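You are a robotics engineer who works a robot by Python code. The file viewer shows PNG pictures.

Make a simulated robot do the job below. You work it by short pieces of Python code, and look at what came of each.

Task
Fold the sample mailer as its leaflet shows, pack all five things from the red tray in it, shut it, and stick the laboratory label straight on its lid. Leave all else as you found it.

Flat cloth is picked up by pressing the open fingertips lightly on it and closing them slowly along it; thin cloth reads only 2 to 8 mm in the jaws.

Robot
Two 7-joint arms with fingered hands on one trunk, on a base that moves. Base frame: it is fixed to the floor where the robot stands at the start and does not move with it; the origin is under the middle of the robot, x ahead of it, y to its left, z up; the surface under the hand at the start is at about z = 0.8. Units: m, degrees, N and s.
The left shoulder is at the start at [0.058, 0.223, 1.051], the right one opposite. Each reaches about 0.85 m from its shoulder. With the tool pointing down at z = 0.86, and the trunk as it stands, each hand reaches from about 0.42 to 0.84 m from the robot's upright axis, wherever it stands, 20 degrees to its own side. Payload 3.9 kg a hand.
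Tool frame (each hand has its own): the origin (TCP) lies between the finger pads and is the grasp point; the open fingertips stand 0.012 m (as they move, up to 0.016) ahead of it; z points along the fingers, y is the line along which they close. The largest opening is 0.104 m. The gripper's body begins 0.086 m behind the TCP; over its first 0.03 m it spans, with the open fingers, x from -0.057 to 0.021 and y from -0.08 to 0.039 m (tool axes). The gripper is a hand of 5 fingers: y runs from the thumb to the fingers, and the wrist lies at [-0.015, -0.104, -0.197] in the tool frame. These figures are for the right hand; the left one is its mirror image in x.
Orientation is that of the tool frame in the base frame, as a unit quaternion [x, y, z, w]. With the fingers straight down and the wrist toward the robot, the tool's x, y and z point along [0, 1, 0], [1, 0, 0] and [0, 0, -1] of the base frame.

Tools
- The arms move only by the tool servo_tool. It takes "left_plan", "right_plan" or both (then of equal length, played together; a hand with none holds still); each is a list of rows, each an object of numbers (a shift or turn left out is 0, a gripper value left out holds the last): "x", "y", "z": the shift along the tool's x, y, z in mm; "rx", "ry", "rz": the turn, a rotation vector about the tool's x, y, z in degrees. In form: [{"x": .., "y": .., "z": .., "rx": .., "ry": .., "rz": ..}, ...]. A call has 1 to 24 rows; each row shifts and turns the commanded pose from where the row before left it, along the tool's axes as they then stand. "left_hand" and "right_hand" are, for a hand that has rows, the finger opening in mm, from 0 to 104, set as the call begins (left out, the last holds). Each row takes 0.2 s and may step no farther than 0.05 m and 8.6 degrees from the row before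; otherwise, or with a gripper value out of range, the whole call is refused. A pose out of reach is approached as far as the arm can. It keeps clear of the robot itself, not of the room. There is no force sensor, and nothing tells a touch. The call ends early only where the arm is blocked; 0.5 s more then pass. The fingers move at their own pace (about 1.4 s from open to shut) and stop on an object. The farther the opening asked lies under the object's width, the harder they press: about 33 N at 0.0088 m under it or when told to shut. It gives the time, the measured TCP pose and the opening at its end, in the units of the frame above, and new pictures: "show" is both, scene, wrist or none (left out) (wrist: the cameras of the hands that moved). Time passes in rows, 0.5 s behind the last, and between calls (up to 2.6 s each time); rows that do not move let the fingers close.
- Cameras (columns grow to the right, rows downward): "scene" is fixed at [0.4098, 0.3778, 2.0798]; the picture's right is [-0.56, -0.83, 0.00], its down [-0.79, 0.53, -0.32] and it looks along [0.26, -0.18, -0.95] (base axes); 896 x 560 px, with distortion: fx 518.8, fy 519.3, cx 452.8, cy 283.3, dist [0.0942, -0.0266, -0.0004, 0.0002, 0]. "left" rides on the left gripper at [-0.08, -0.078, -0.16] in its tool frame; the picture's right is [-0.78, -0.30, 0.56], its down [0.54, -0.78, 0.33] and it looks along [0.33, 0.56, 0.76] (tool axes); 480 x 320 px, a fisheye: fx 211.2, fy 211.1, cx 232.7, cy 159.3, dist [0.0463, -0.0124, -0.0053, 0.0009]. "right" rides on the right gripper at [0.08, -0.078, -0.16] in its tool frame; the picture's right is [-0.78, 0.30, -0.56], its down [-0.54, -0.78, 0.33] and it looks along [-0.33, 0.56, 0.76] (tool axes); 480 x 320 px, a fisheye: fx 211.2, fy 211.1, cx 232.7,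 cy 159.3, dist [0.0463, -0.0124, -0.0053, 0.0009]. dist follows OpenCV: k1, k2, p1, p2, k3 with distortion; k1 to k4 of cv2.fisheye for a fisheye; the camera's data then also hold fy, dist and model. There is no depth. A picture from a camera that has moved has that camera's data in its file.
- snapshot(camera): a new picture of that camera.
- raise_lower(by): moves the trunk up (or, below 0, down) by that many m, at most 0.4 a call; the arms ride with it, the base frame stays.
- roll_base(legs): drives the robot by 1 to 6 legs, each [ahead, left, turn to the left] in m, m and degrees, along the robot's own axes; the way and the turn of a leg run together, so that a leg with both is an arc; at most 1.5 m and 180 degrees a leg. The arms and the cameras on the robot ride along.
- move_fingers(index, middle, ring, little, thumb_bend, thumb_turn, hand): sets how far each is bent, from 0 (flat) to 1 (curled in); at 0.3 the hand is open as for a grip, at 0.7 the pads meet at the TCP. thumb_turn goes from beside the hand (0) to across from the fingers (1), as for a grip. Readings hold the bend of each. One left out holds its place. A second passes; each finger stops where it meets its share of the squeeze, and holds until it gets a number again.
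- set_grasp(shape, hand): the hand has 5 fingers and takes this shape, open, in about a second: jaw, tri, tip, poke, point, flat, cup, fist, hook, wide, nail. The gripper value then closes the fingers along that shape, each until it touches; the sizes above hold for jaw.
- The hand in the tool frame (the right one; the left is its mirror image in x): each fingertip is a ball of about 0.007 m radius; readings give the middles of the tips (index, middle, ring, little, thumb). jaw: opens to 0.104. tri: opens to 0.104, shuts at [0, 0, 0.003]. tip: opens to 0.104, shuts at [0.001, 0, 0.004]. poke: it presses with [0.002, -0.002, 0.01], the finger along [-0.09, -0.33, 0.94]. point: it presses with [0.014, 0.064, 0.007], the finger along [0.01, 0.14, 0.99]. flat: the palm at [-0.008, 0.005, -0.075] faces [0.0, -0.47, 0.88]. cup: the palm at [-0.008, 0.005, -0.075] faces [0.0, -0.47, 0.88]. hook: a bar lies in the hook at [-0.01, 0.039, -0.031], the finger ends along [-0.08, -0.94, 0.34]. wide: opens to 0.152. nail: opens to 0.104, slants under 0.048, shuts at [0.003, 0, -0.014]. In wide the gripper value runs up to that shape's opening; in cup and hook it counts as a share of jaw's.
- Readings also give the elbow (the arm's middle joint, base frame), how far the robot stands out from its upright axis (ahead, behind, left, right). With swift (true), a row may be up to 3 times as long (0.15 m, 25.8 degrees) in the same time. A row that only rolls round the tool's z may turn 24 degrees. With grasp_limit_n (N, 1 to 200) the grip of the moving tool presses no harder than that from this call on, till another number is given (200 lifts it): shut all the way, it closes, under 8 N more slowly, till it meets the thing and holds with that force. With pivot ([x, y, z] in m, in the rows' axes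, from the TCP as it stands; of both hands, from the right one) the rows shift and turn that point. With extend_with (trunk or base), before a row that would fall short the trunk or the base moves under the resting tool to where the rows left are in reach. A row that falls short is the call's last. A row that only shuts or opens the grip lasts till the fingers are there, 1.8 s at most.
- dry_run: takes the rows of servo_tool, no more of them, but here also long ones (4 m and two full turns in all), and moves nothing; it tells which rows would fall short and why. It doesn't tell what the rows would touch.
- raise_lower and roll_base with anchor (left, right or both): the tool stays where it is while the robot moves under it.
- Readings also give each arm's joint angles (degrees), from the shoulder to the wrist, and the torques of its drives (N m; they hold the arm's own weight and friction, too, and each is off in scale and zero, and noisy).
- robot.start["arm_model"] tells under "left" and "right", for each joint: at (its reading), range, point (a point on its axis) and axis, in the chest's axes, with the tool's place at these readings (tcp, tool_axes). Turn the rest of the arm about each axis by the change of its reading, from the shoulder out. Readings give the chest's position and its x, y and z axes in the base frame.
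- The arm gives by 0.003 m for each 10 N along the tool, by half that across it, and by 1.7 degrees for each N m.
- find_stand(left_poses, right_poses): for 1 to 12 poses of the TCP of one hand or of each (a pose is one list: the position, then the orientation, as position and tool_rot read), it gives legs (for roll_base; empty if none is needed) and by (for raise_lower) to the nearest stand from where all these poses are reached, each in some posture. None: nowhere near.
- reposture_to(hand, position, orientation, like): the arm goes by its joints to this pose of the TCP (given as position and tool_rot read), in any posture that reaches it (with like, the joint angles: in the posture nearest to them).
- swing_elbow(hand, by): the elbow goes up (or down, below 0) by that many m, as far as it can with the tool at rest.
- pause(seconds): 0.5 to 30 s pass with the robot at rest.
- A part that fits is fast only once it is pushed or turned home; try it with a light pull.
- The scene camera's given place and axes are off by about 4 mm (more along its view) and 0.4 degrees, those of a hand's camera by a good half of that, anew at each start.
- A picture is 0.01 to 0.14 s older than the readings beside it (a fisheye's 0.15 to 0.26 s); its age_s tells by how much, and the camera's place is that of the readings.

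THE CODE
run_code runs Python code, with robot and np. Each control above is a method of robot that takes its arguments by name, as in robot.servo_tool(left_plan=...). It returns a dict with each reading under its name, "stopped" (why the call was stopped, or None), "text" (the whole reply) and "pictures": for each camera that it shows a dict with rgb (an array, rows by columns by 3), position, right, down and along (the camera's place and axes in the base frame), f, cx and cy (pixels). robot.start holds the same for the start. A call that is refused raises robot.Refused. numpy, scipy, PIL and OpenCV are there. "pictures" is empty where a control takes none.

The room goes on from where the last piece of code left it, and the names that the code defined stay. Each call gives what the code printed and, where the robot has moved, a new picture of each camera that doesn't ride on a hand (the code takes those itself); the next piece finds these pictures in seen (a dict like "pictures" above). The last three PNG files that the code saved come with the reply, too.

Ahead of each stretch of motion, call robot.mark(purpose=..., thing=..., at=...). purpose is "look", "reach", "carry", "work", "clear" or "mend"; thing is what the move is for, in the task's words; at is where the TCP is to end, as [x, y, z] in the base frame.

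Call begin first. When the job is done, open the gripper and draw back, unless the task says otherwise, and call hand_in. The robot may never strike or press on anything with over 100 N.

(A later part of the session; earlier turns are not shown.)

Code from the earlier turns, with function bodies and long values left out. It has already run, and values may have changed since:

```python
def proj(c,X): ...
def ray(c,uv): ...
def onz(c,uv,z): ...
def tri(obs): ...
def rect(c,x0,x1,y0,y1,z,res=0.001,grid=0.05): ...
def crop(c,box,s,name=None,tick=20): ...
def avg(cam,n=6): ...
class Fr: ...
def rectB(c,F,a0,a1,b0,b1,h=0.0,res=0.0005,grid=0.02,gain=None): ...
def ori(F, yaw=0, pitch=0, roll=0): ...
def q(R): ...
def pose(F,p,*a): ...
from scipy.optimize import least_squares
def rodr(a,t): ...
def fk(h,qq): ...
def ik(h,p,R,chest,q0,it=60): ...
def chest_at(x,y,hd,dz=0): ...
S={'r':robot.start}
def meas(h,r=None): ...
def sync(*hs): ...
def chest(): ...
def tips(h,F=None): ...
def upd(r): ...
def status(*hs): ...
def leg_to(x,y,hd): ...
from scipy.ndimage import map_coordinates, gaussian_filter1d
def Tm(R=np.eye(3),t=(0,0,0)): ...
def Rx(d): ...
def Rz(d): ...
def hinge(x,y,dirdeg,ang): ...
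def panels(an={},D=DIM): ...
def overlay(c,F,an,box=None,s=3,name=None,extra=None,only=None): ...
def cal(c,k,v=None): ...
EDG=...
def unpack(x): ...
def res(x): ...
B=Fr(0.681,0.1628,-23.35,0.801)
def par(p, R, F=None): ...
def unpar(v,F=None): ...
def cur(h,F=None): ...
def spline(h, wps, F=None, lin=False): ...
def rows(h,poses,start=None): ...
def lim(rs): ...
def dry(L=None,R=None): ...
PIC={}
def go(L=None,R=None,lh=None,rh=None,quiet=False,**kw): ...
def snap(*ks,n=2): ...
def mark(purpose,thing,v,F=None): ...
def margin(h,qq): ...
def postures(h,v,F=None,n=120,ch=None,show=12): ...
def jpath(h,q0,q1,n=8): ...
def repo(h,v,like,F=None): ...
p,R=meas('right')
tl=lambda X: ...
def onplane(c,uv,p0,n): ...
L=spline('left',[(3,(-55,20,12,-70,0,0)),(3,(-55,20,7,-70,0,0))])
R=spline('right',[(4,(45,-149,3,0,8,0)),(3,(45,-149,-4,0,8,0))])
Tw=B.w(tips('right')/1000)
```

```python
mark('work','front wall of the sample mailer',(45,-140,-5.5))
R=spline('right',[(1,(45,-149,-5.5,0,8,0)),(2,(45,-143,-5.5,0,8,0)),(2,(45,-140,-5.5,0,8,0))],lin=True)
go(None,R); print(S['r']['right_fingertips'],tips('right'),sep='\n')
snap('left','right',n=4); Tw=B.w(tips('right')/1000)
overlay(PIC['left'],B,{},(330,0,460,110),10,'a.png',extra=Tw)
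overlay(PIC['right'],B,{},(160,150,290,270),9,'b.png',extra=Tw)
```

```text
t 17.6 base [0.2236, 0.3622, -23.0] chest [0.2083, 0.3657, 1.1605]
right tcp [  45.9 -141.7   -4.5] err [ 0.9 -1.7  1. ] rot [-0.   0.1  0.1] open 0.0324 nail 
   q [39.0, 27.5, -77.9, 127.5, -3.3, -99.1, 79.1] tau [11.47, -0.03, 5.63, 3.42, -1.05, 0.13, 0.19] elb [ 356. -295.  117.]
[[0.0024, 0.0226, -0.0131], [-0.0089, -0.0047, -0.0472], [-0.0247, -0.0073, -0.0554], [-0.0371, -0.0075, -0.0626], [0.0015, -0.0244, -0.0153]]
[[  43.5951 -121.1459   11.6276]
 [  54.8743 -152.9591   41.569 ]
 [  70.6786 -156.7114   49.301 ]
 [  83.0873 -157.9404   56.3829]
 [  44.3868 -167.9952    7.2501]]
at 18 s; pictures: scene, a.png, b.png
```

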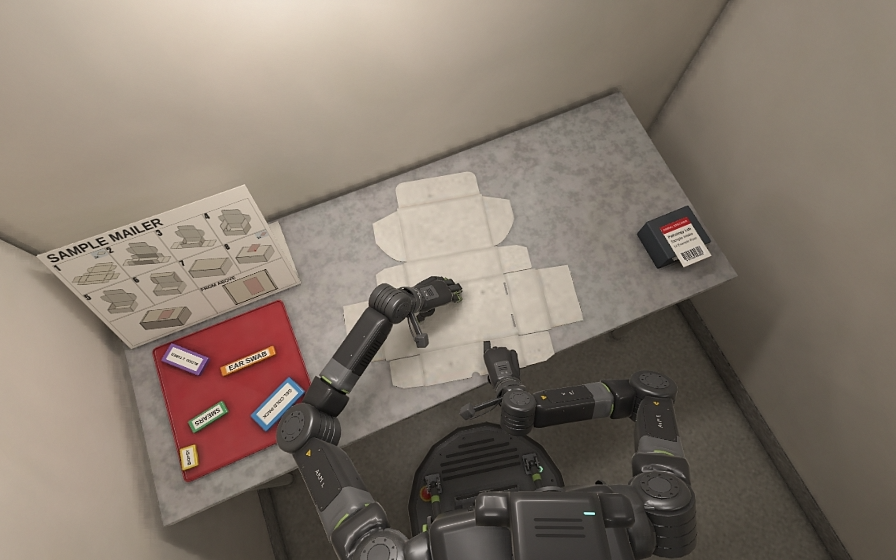

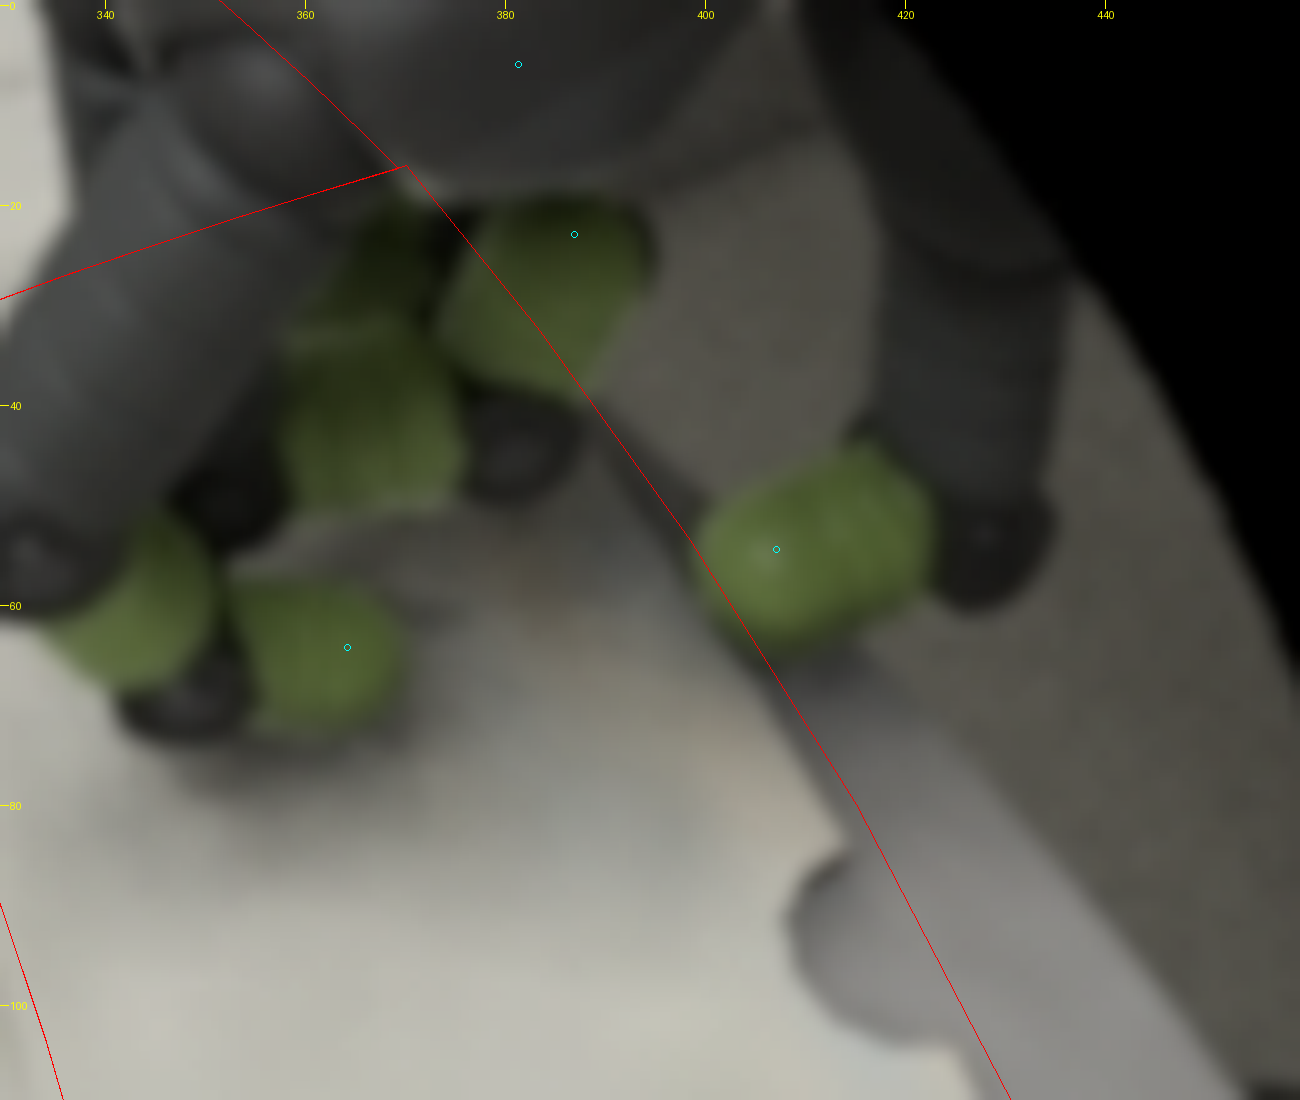

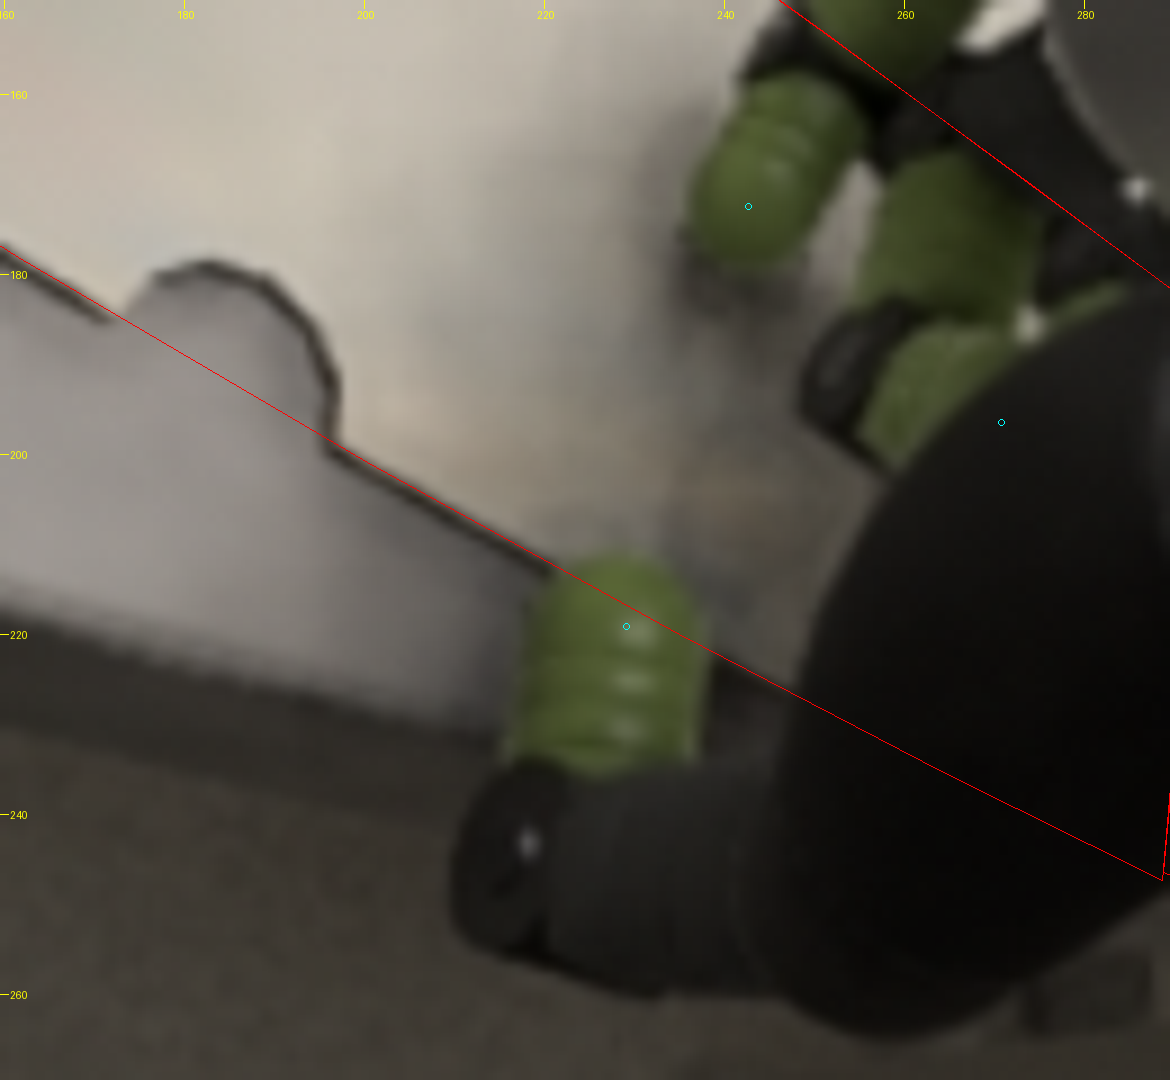

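```python
def at_pt(pt,tool_off,yaw,pitch,roll=0,F=None):
    # pose (box frame) that puts the tool-frame point tool_off (mm) at pt (mm)
    F=F or B; R=F.R.T@ori(F,yaw,pitch,roll); return tuple(np.array(pt,float)-R@np.array(tool_off,float))+(yaw,pitch,roll)
NAIL=(1.5,-21.5,-6.7)
def arcF(al,r,a=43.5): return (a,-80.2-r*np.cos(np.radians(al)),r*np.sin(np.radians(al))-1.0)
R=[unpar(at_pt(arcF(al,81.5),NAIL,0,8)) for al in (1.5,4,8,12,16,20)]
mark('work','front wall of the sample mailer',par(*R[-1]))
go(None,R); print(tips('right'),sep='\n')
snap('left','right',n=2)
overlay(PIC['left'],B,{'F':20},(240,0,480,200),5,'a.png')
overlay(PIC['right'],B,{'F':20},(60,60,330,290),4.5,'b.png')
```

```text
t 19.4 base [0.2237, 0.3622, -23.0] chest [0.2091, 0.3652, 1.1605]
right tcp [  45.  -135.2   23.6] err [-0.  -0.7  0.4] rot [-0.  -0.1  0.1] open 0.0324 nail 
   q [41.1, 26.5, -74.9, 129.8, -0.1, -102.7, 76.8] tau [11.17, -0.34, 5.38, 3.98, -0.8, 0.14, 0.16] elb [ 352. -284.  122.]
[[  42.6182 -114.6968   39.7328]
 [  53.8085 -146.5292   69.6872]
 [  69.5907 -150.289    77.4607]
 [  81.9795 -151.5244   84.5761]
 [  43.413  -161.5438   35.3308]]
at 19 s; pictures: scene, a.png, b.png
```

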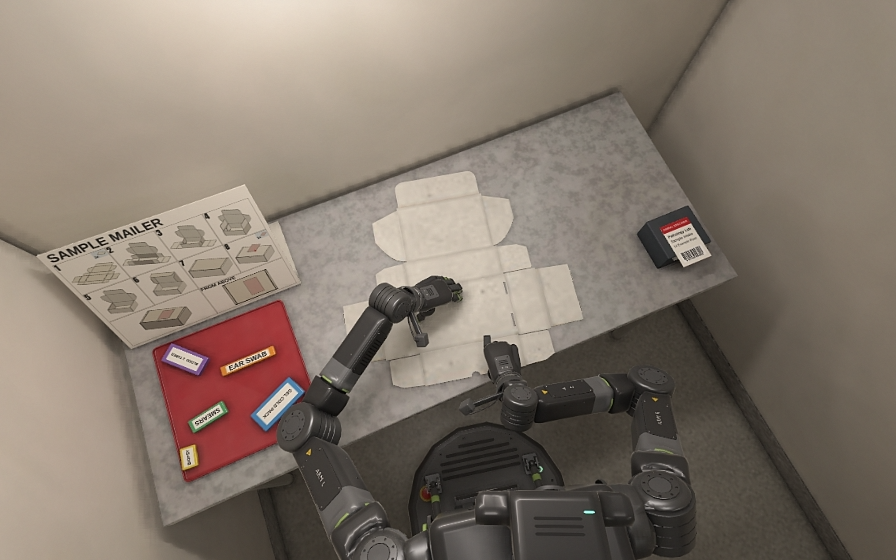

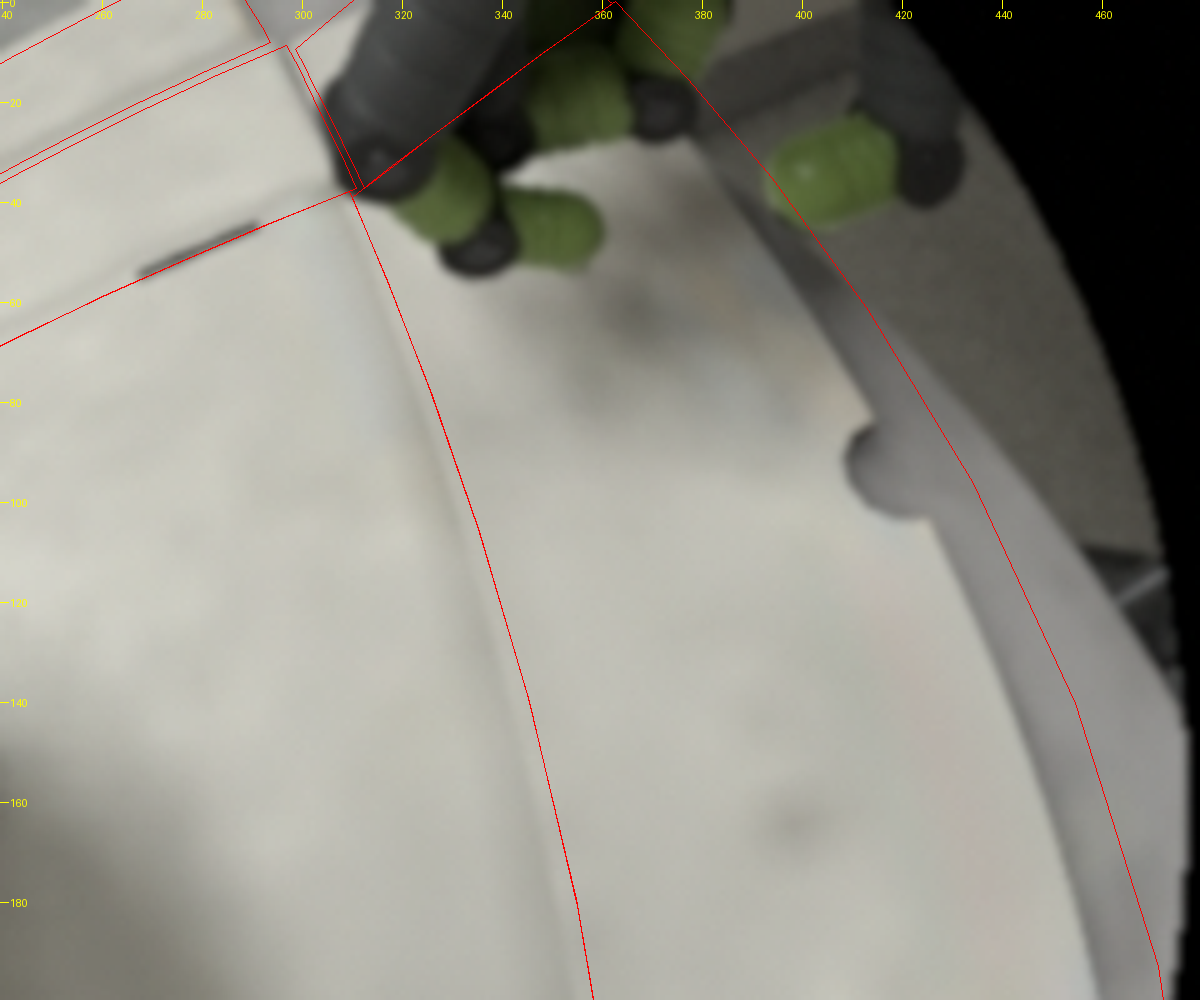

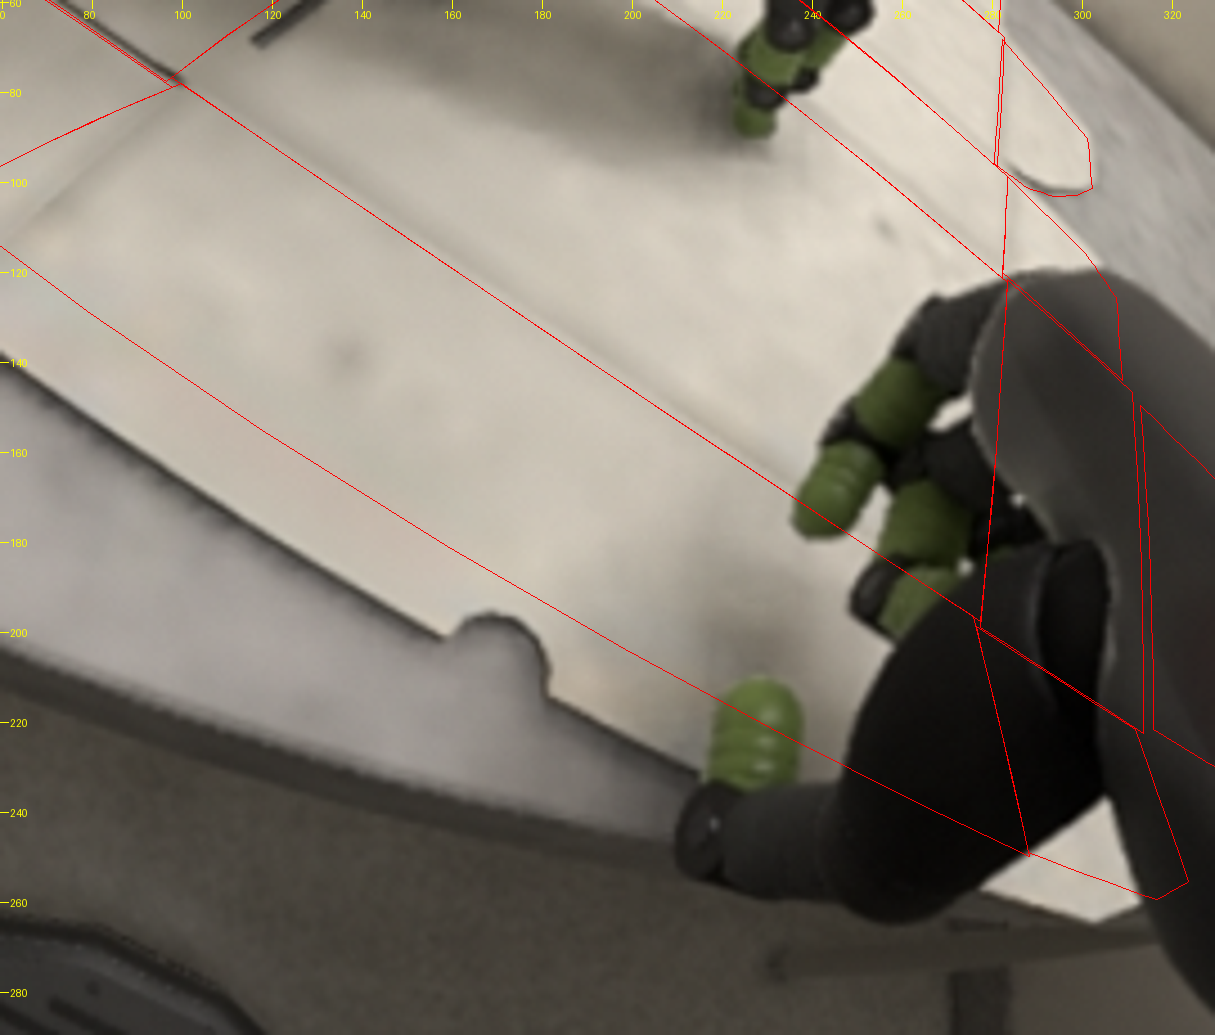

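```python
snap(n=6)
for a,b in [((413.5,82),(181.5,213)),((425,103),(158.5,200))]:
    X,e=tri([(PIC['left'],a),(PIC['right'],b)]); print(B.l(X)*1000,e)
rectB(PIC['right'],B,-0.22,0.22,-0.22,0.1,0.001,res=0.0003).save('a.png')
rectB(PIC['left'],B,-0.22,0.22,-0.22,0.1,0.001,res=0.0003).save('b.png')
rectB(PIC['scene'],B,-0.32,0.32,-0.22,0.42,0.001,res=0.0005).save('c.png')
```

```text
[  16.0639 -160.1139    3.6881] [array([0.5, 0.6]), array([ 0.8, -0. ])]
[  -7.3489 -160.1305    3.9585] [array([0.4, 0.5]), array([0.6, 0. ])]
at 19 s; pictures: a.png, b.png, c.png
```

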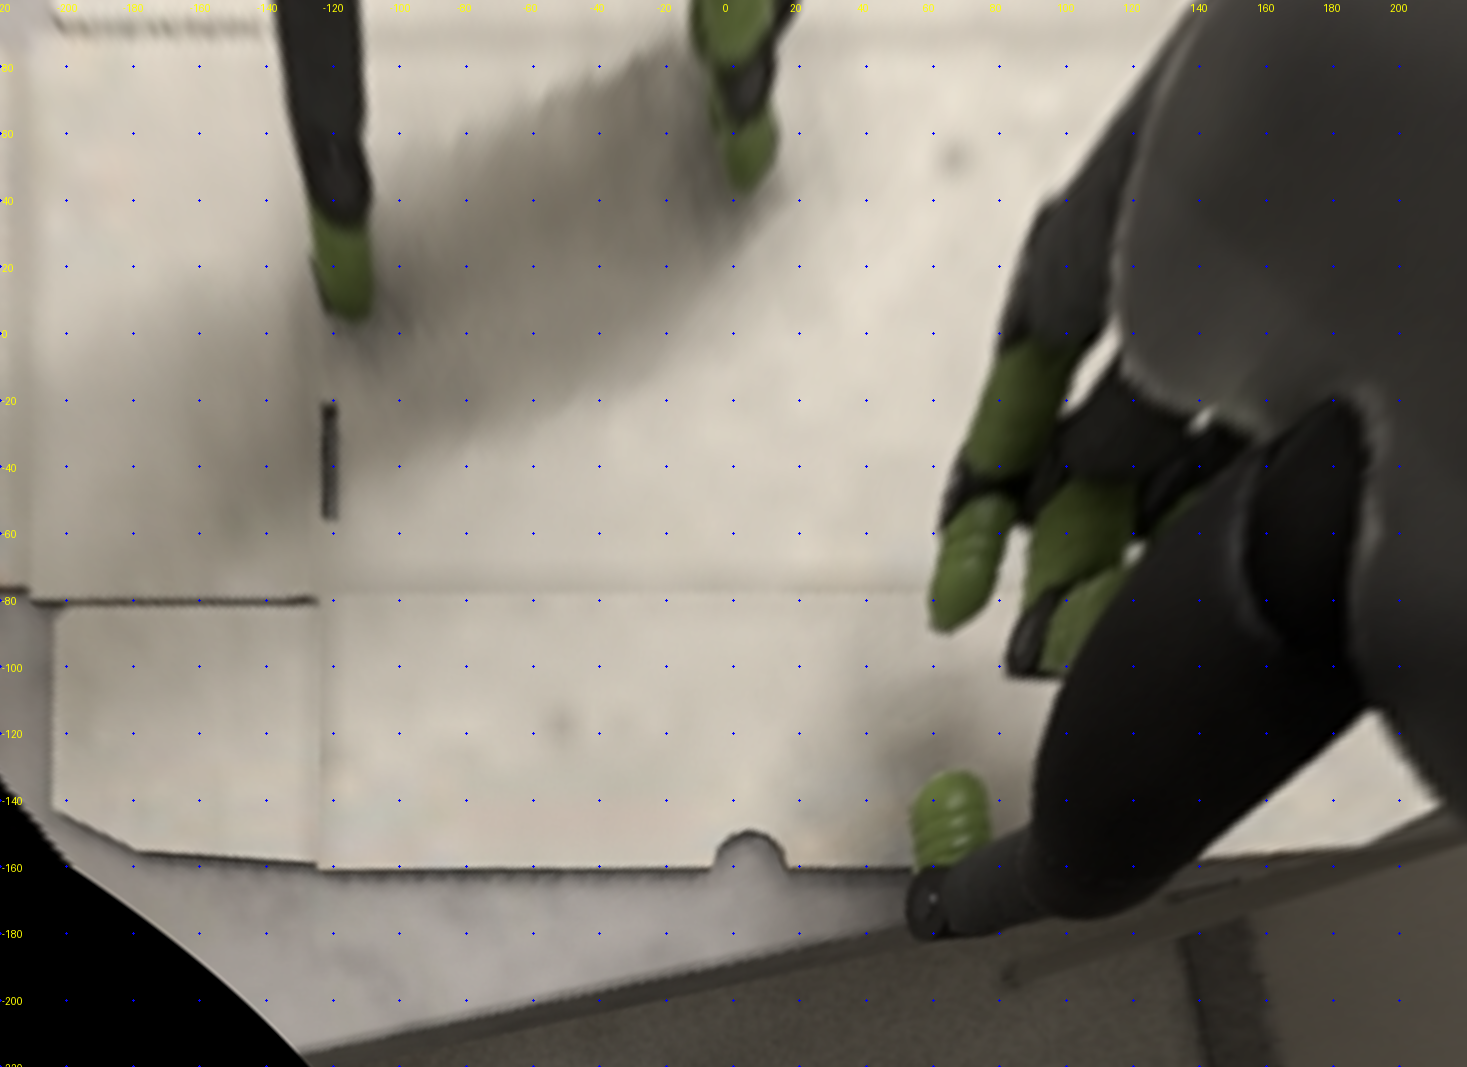

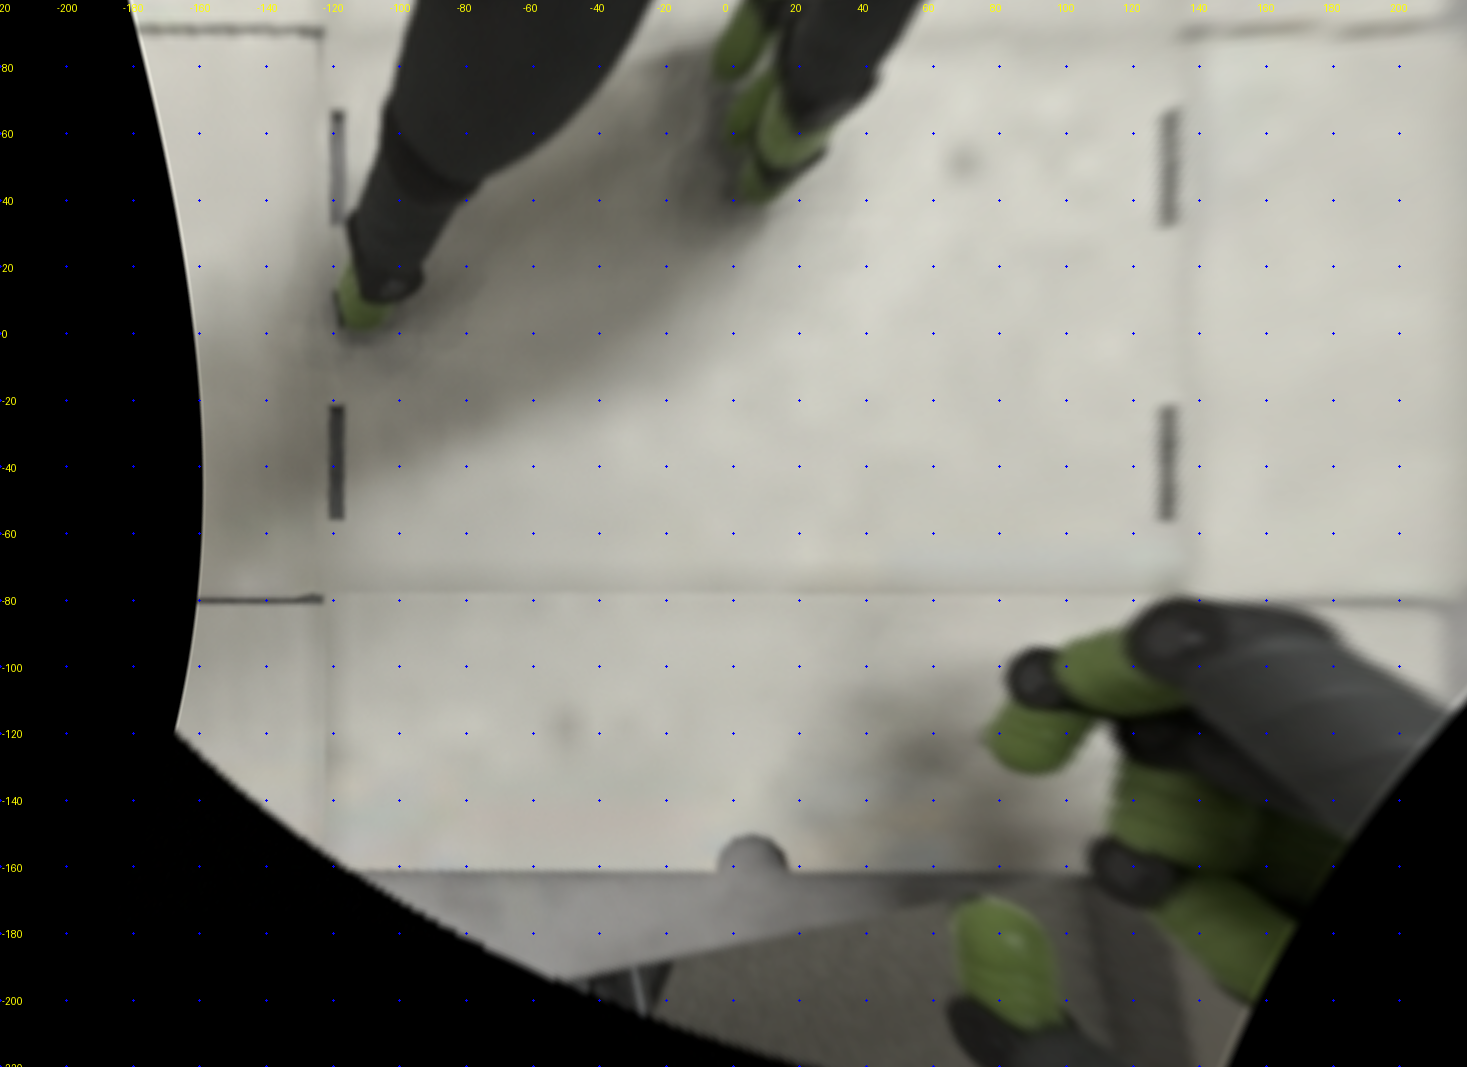

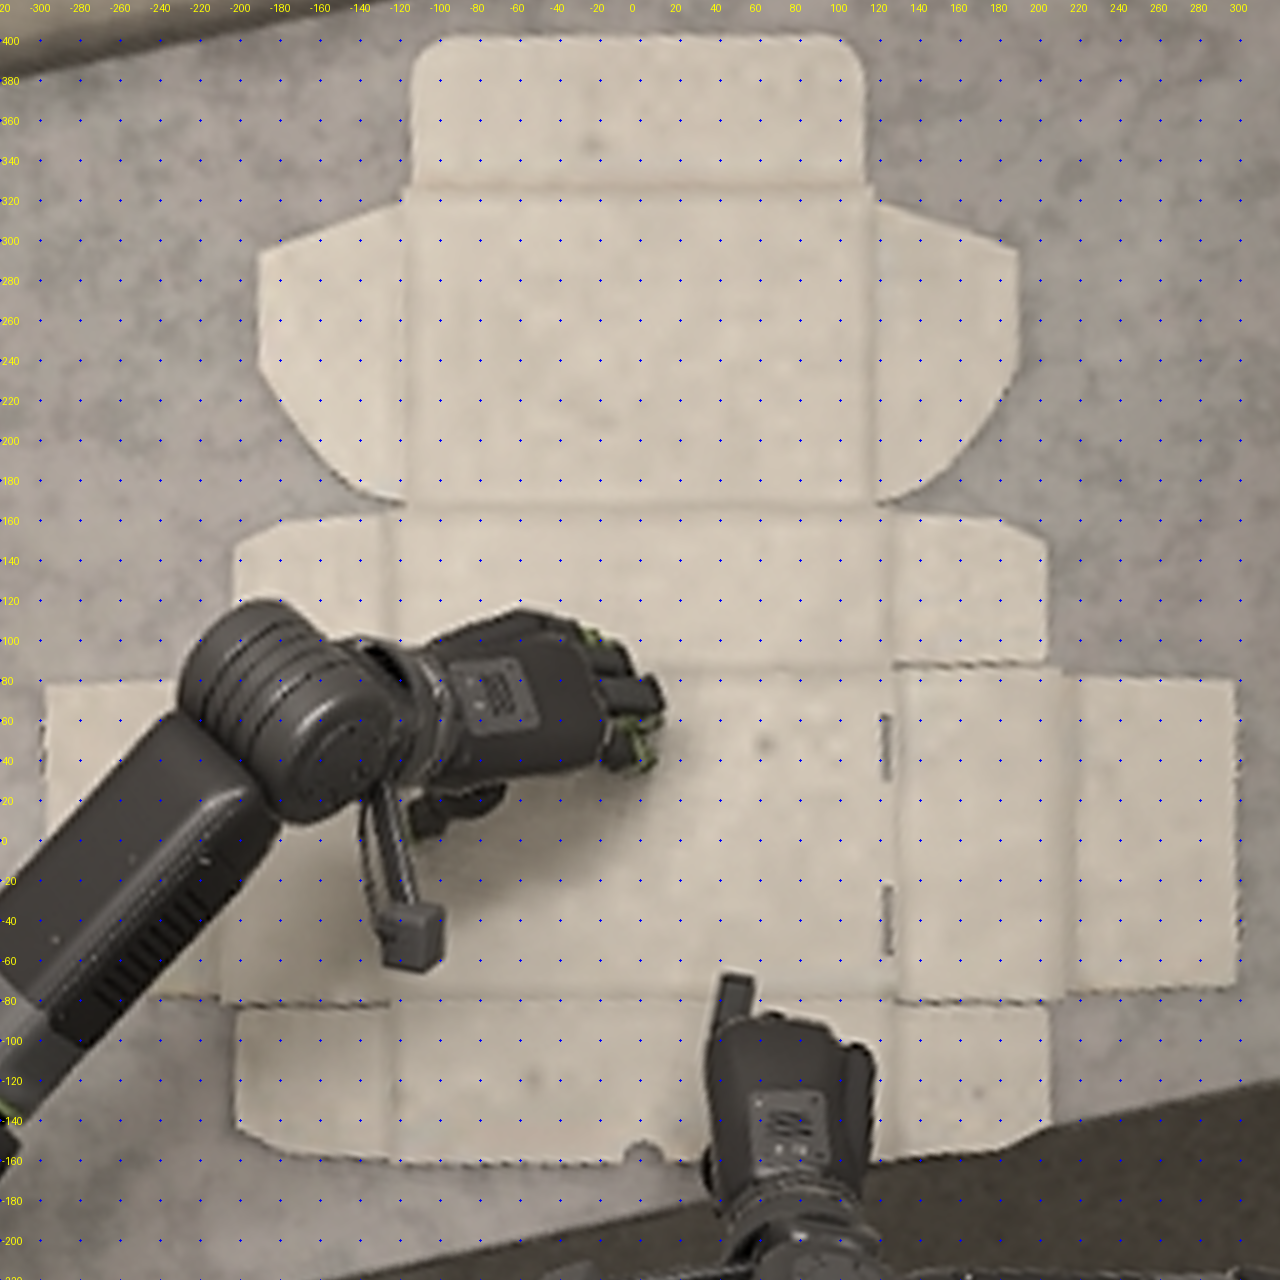

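```python
o=B.w([0.0025,0.0035,0]); B=Fr(o[0],o[1],B.deg,0.801)
status('left'); print(tips('left'))
c0=cur('left'); L=spline('left',[(3,tuple(c0[:2])+(5,)+tuple(c0[3:]))])
def arcF(al,r,a=30): return (a,-81-r*np.cos(np.radians(al)),r*np.sin(np.radians(al))-1.5)
R=spline('right',[(3,at_pt((30,-172,4),NAIL,0,8)),(2,at_pt((30,-170,-2),NAIL,0,8)),(2,at_pt((30,-164,-2),NAIL,0,8))])
R+=[unpar(at_pt(arcF(al,r),NAIL,0,8)) for al,r in [(0,81),(2,79.8),(5,79),(10,78.3),(16,77.7),(23,77.2),(30,76.7),(37,76.2),(44,75.8),(51,75.4),(58,75)]]
mark('mend','front wall of the sample mailer',par(*R[-1]))
r=go(L,R); print(tips('right'),sep='\n')
snap('left','right',n=2)
overlay(PIC['left'],B,{'F':58},(200,0,480,240),4.5,'a.png')
overlay(PIC['right'],B,{'F':58},(60,60,330,290),4.5,'b.png')
```

```text
t 19.4 base [0.2237, 0.3622, -23.0] chest [0.2091, 0.3652, 1.1605]
left tcp [-56.4  19.6  11.9] err [1.1 3.1 4.9] rot [-1.   0.3 -0.1] open 0.1038 jaw 
   q [56.7, 27.4, -59.6, 82.5, 74.2, -61.8, -29.2] tau [11.71, 0.45, 3.86, 4.23, 0.26, -0.53, 0.06] elb [-361. -235.  189.]
[[   0.2888   34.2582   10.1146]
 [  -4.5932   51.113     9.015 ]
 [ -10.0534   66.6663   12.9939]
 [ -17.2686   79.2682   31.718 ]
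 [-112.7476   -0.8108    9.0289]]
t 23.3 base [0.2236, 0.3622, -23.0] chest [0.2079, 0.3665, 1.1611]
left tcp [-56.3  19.6  12.1] err [1.2 3.1 7.1] rot [-1.4  0.3 -0. ] open 0.1038 jaw 
   q [56.4, 27.4, -59.5, 82.4, 74.2, -61.5, -29.4] tau [10.07, 0.52, 3.04, 3.69, 0.12, -0.58, 0.08] elb [-363. -233.  189.]
right tcp [ 31.7 -99.2  58. ] err [ 0.2 -0.7 -0.5] rot [ 0.1 -0.   0. ] open 0.0321 nail 
   q [46.8, 23.1, -69.6, 125.6, 7.1, -103.6, 73.0] tau [13.06, -0.87, 6.13, 3.26, -0.7, 0.21, 0.12] elb [ 330. -256.  141.]
[[  29.3315  -78.5991   74.0992]
 [  40.6066 -110.3597  104.0981]
 [  56.4029 -114.0784  111.8626]
 [  68.8009 -115.2798  118.968 ]
 [  30.2037 -125.4523   69.7782]]
at 23 s; pictures: scene, a.png, b.png
```

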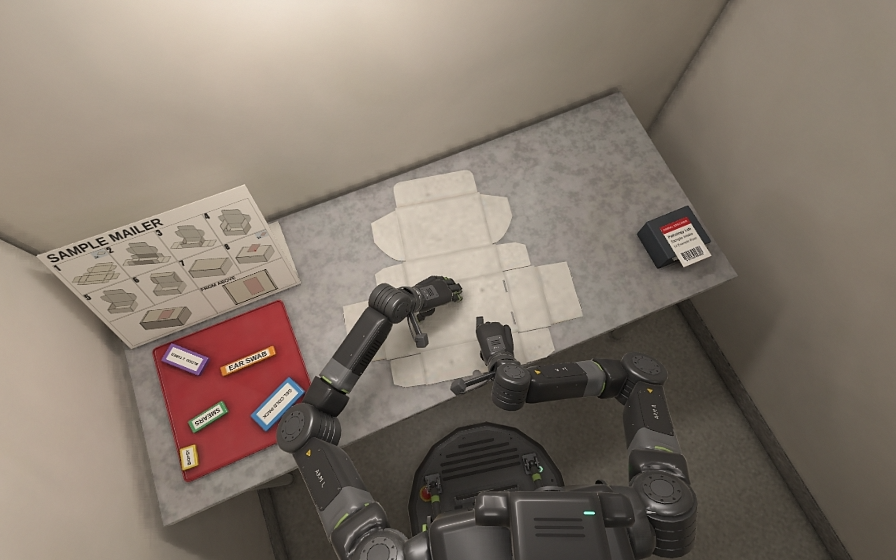

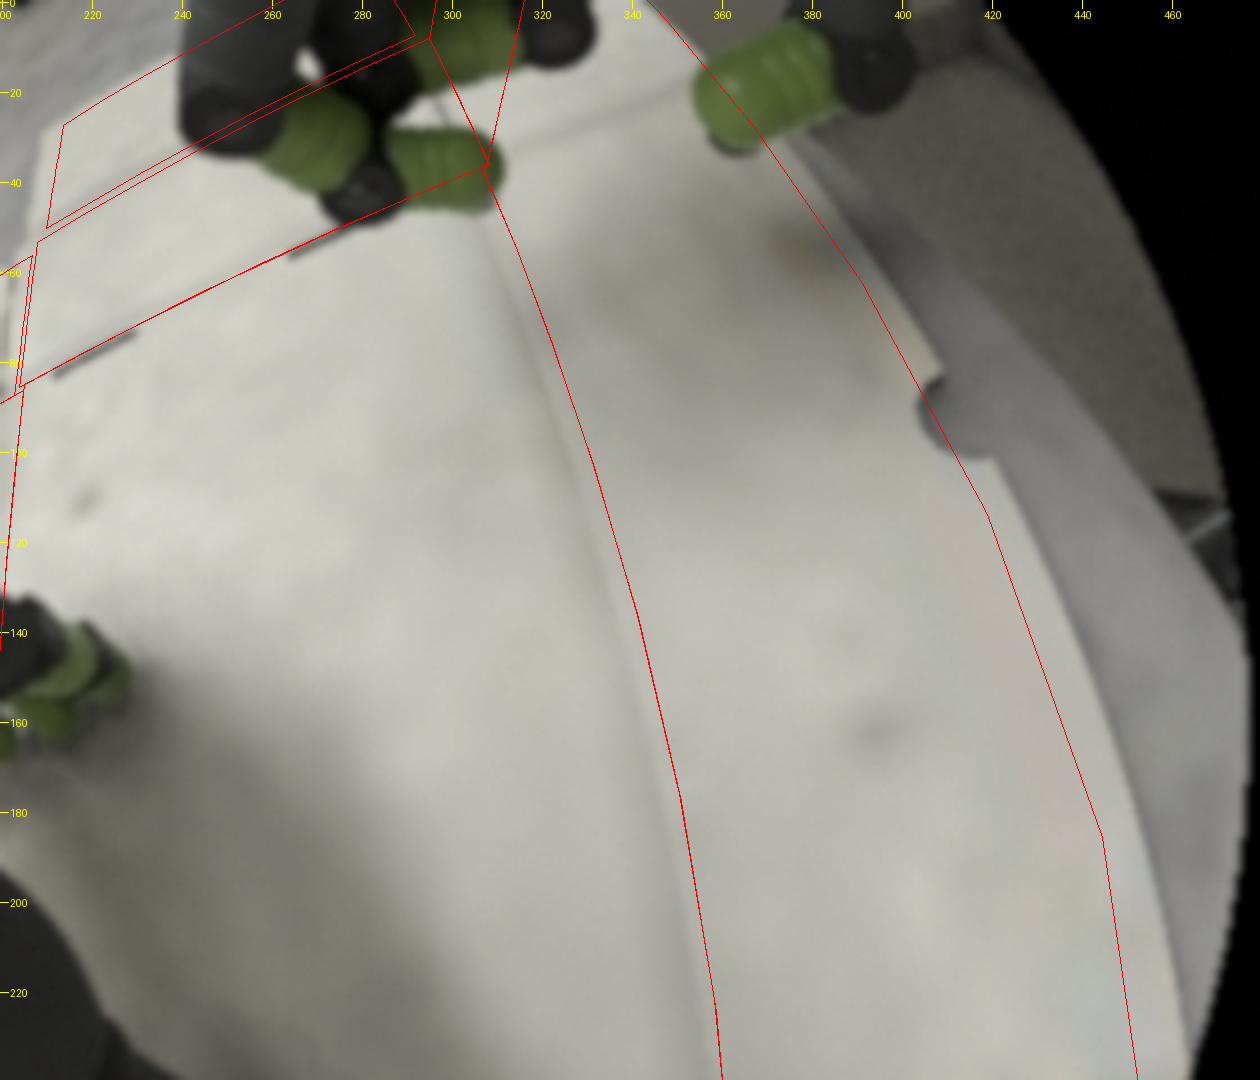

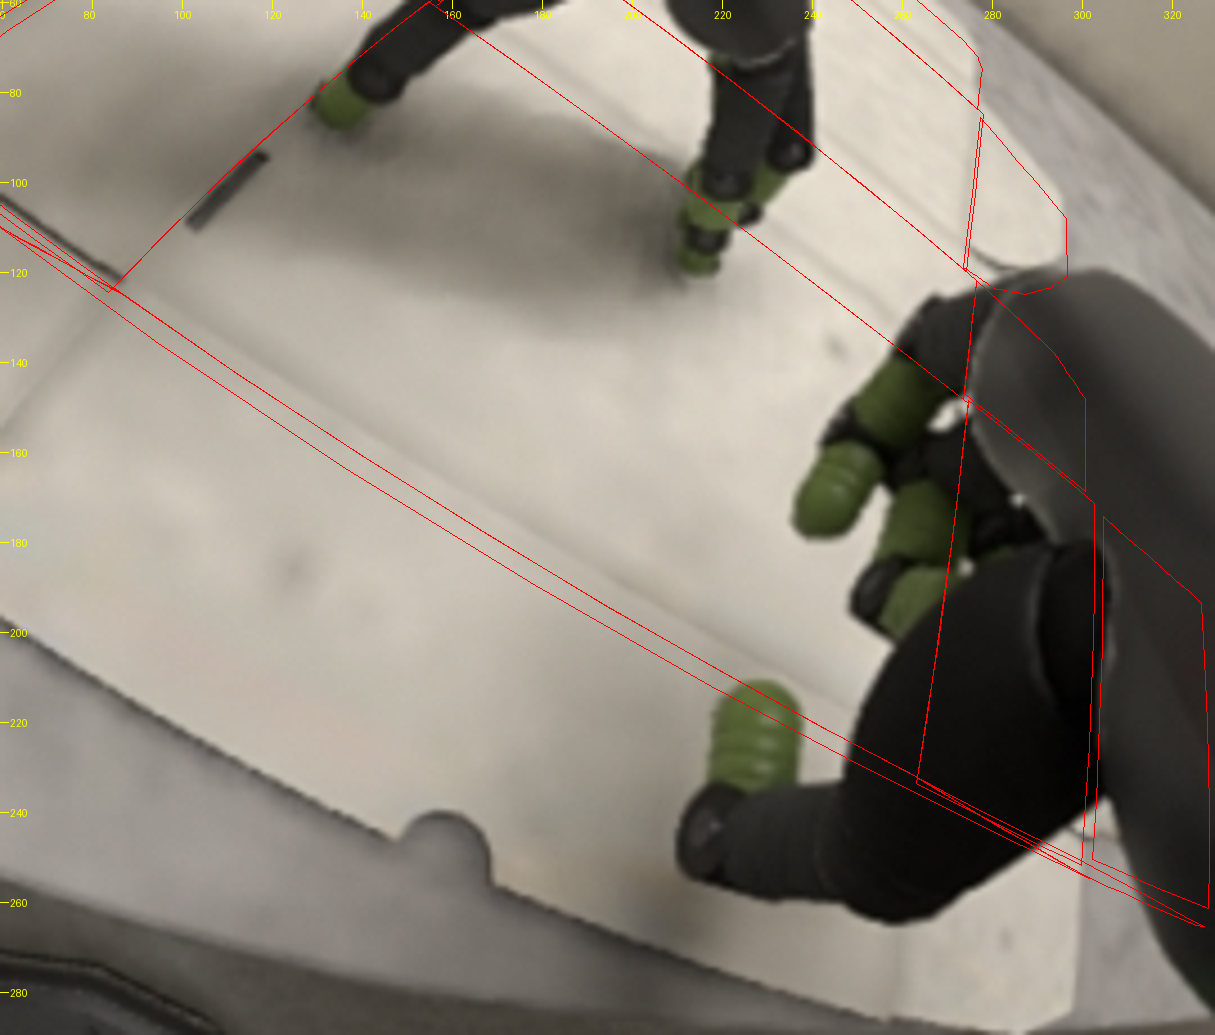

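```python
snap(n=6)
def fitflat(pics,F0,an0={},free=(),edges=EDG,span=12,it=2,minhi=140,minlo=40):
    x=np.r_[0,0,0,[an0.get(k,0) for k in free]]
    def mk(x): return Fr(F0.o[0]+x[0]/1000,F0.o[1]+x[1]/1000,F0.deg+x[2],F0.o[2]),{**an0,**dict(zip(free,x[3:]))}
    for rep in range(it):
        F,an=mk(x); Pn=panels(an); ob=[]
        for c in pics:
            G=c['rgb'].astype(float).mean(2); o=[]
            for (n,i,j,t0,t1) in edges:
                p0,p1=Pn[n][i],Pn[n][j]; e=(p1-p0)/np.linalg.norm(p1-p0); nn=p0-Pn[n].mean(0); nn-=e*(nn@e); nn/=np.linalg.norm(nn)
                for t in np.linspace(t0,t1,6):
                    ss=np.arange(-span,span+.01,.25); uv=proj(c,F.w((p0+(p1-p0)*t+ss[:,None]*nn+[0,0,1.2])/1000))
                    if uv.min()<3 or uv[:,0].max()>G.shape[1]-3 or uv[:,1].max()>G.shape[0]-3: continue
                    g=map_coordinates(G,uv[:,::-1].T,order=3); hi,lo=g[:12].mean(),g[-12:].mean()
                    if hi<minhi or lo<minlo or hi-lo<18 or g[:12].std()>5: continue
                    m=(-gaussian_filter1d(g,3,order=1)).argmax()
                    if 6<m<len(ss)-6: o.append((n,i,j,uv[m]))
            if o: ob.append((c,o,ray(c,np.array([t[3] for t in o]))))
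        def rs(x):
            F,an=mk(x); Pn=panels(an); out=[]
            for c,o,d in ob:
                E0=F.w((np.array([Pn[t[0]][t[1]] for t in o])+[0,0,1.2])/1000); E1=F.w((np.array([Pn[t[0]][t[2]] for t in o])+[0,0,1.2])/1000)
                n=np.cross(E0-c['position'],E1-c['position']); n/=np.linalg.norm(n,axis=1,keepdims=True); out+=list((n*d).sum(1)*c['f'])
            return np.array(out)
        so=least_squares(rs,x,loss='cauchy',f_scale=0.7); x=so.x
    F,an=mk(x); print('fit',[len(o[1]) for o in ob],'shift',(F0.l(F.o)*1000).round(1),'deg',round(F.deg,2),{k:round(float(an[k]),1) for k in free},'med',np.median(abs(so.fun)).round(2)); return F,an
F,an=fitflat([PIC[k] for k in PIC],B,{},['F'])
for a,b in [((408.5,83),(168.5,255.5)),((420,101.5),(147,246.5))]:
    X,e=tri([(PIC['left'],a),(PIC['right'],b)]); print(F.l(X)*1000,e)
crop(PIC['left'],(270,0,420,70),9,'a.png')
```

```text
fit [78, 32, 50] shift [-2.2  5.1  0. ] deg -22.62 {'F': 2.5} med 0.54
[  14.6696 -162.4848    2.1158] [array([-0.2, -0.2]), array([-0.2,  0. ])]
[  -8.1023 -163.19      3.6333] [array([0.3, 0.3]), array([ 0.4, -0. ])]
at 23 s; pictures: a.png
```

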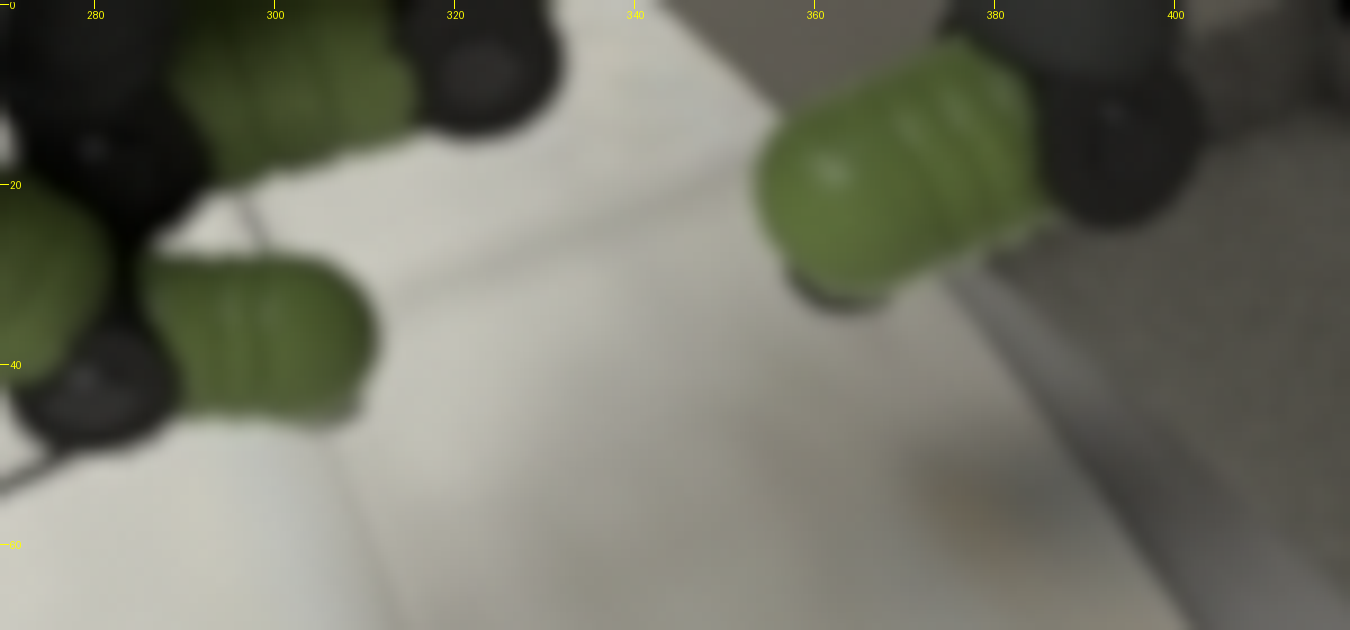

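```python
B=F; THB=(1.5,-24.4,-15.3)
c0=cur('left'); print(c0)
L=spline('left',[(2,(c0[0],c0[1]+3,7)+tuple(c0[3:])),(6,(c0[0],c0[1]-38,7)+tuple(c0[3:]))])
R=spline('right',[(5,at_pt((80,-205,45),THB,0,22)),(4,at_pt((90,-222,5),THB,0,28))])
dry(L,R)
def fwd(h,poses,q0=None,ch=None):
    qq=np.array(S['r'][h+'_joint angles']) if q0 is None else q0; out=[]
    for p,R_ in poses:
        qq,e,el,wr=ik(h,p,R_,ch or chest(),qq); out.append((round(e*1000),round(margin(h,qq))))
    print(out,qq.round(),'elb',(B.l(el)*1000).round()); return qq
fwd('right',R)
```

```text
[-55.1964  12.0886   5.     -70.73     0.       0.    ]
left 8 (np.float64(12.1), np.float64(0.0))
   every row is in reach
left fingertips at the last pose, as now bent (base frame): [[0.677, 0.162, 0.807], [0.694, 0.16, 0.806], [0.711, 0.158, 0.81], [0.726, 0.16, 0.829], [0.69, 0.279, 0.808]]
right 9 (np.float64(23.7), np.float64(3.4))
   every row is in reach
right fingertips at the last pose, as now bent (base frame): [[0.488, 0.146, 0.828], [0.448, 0.151, 0.844], [0.436, 0.138, 0.85], [0.427, 0.129, 0.855], [0.45, 0.162, 0.806]]
[(0, 12), (0, 9), (0, 6), (0, 5), (0, 4), (0, 4), (0, 5), (0, 7), (0, 9)] [ 31.  39. -94. 135. -39. -96.  88.] elb [ 409. -362.  125.]
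at 23 s; pictures: scene
```

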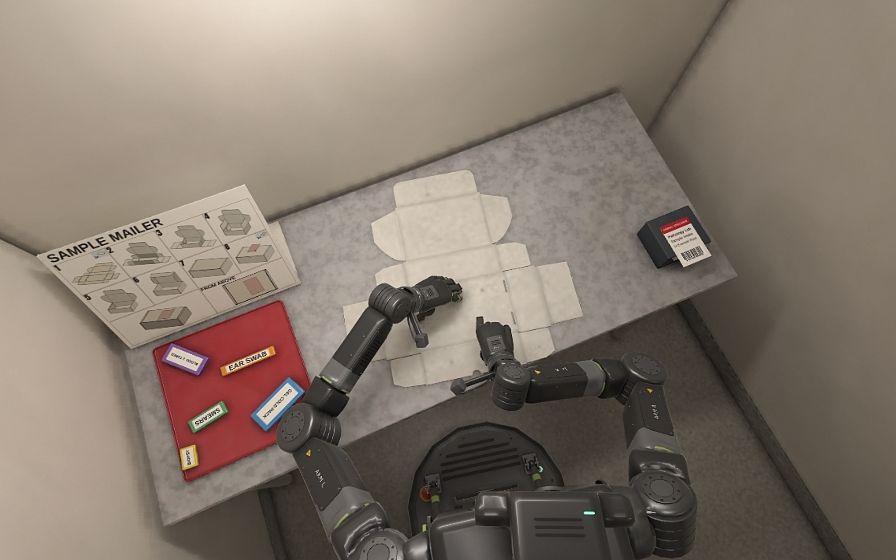

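```python
mark('work','sample mailer',par(*L[-1]))
go(L,R); snap(n=3)
o=B.w([0,-0.038,0]); B,an=fitflat([PIC[k] for k in PIC],Fr(o[0],o[1],B.deg,0.801),{},['F'],span=16,it=3)
print(tips('right'),tips('left'))
rectB(PIC['scene'],B,-0.32,0.32,-0.25,0.42,0.001,res=0.0006).save('a.png')
overlay(PIC['right'],B,an,(0,0,480,320),3,'b.png')
```

```text
t 26.1 base [0.2236, 0.3622, -23.0] chest [0.2074, 0.3661, 1.1608]
left tcp [-53.6 -25.   12.8] err [1.6 0.9 5.8] rot [-0.9  0.3 -0.1] open 0.1036 jaw 
   q [54.2, 31.7, -61.2, 92.5, 71.3, -60.8, -22.4] tau [11.2, 0.21, 3.84, 4.34, 0.39, -0.33, 0.11] elb [-386. -254.  186.]
right tcp [  91.  -193.5    3.8] err [-0.5 -0.2  0.9] rot [ 0.1 -0.1  0. ] open 0.0321 nail 
   q [31.9, 38.7, -94.2, 135.8, -38.8, -97.2, 88.0] tau [8.22, 1.75, 4.37, 4.99, -0.96, -0.14, 0.12] elb [ 410. -357.  124.]
fit [40, 25, 22] shift [1.3 2.2 0. ] deg -22.21 {'F': -4.0} med 0.45
[[  86.1965 -144.4541   25.9463]
 [  97.1244 -184.6301   43.3321]
 [ 112.8623 -190.9005   49.385 ]
 [ 125.2226 -194.5526   55.672 ]
 [  86.7535 -187.0314    5.9083]] [[   2.0663   24.6392   10.8985]
 [  -2.4806   41.5874    9.7955]
 [  -7.6219   57.2493   13.773 ]
 [ -14.5493   70.0058   32.5012]
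 [-111.649    -8.1684   10.0487]]
at 26 s; pictures: scene, a.png, b.png
```

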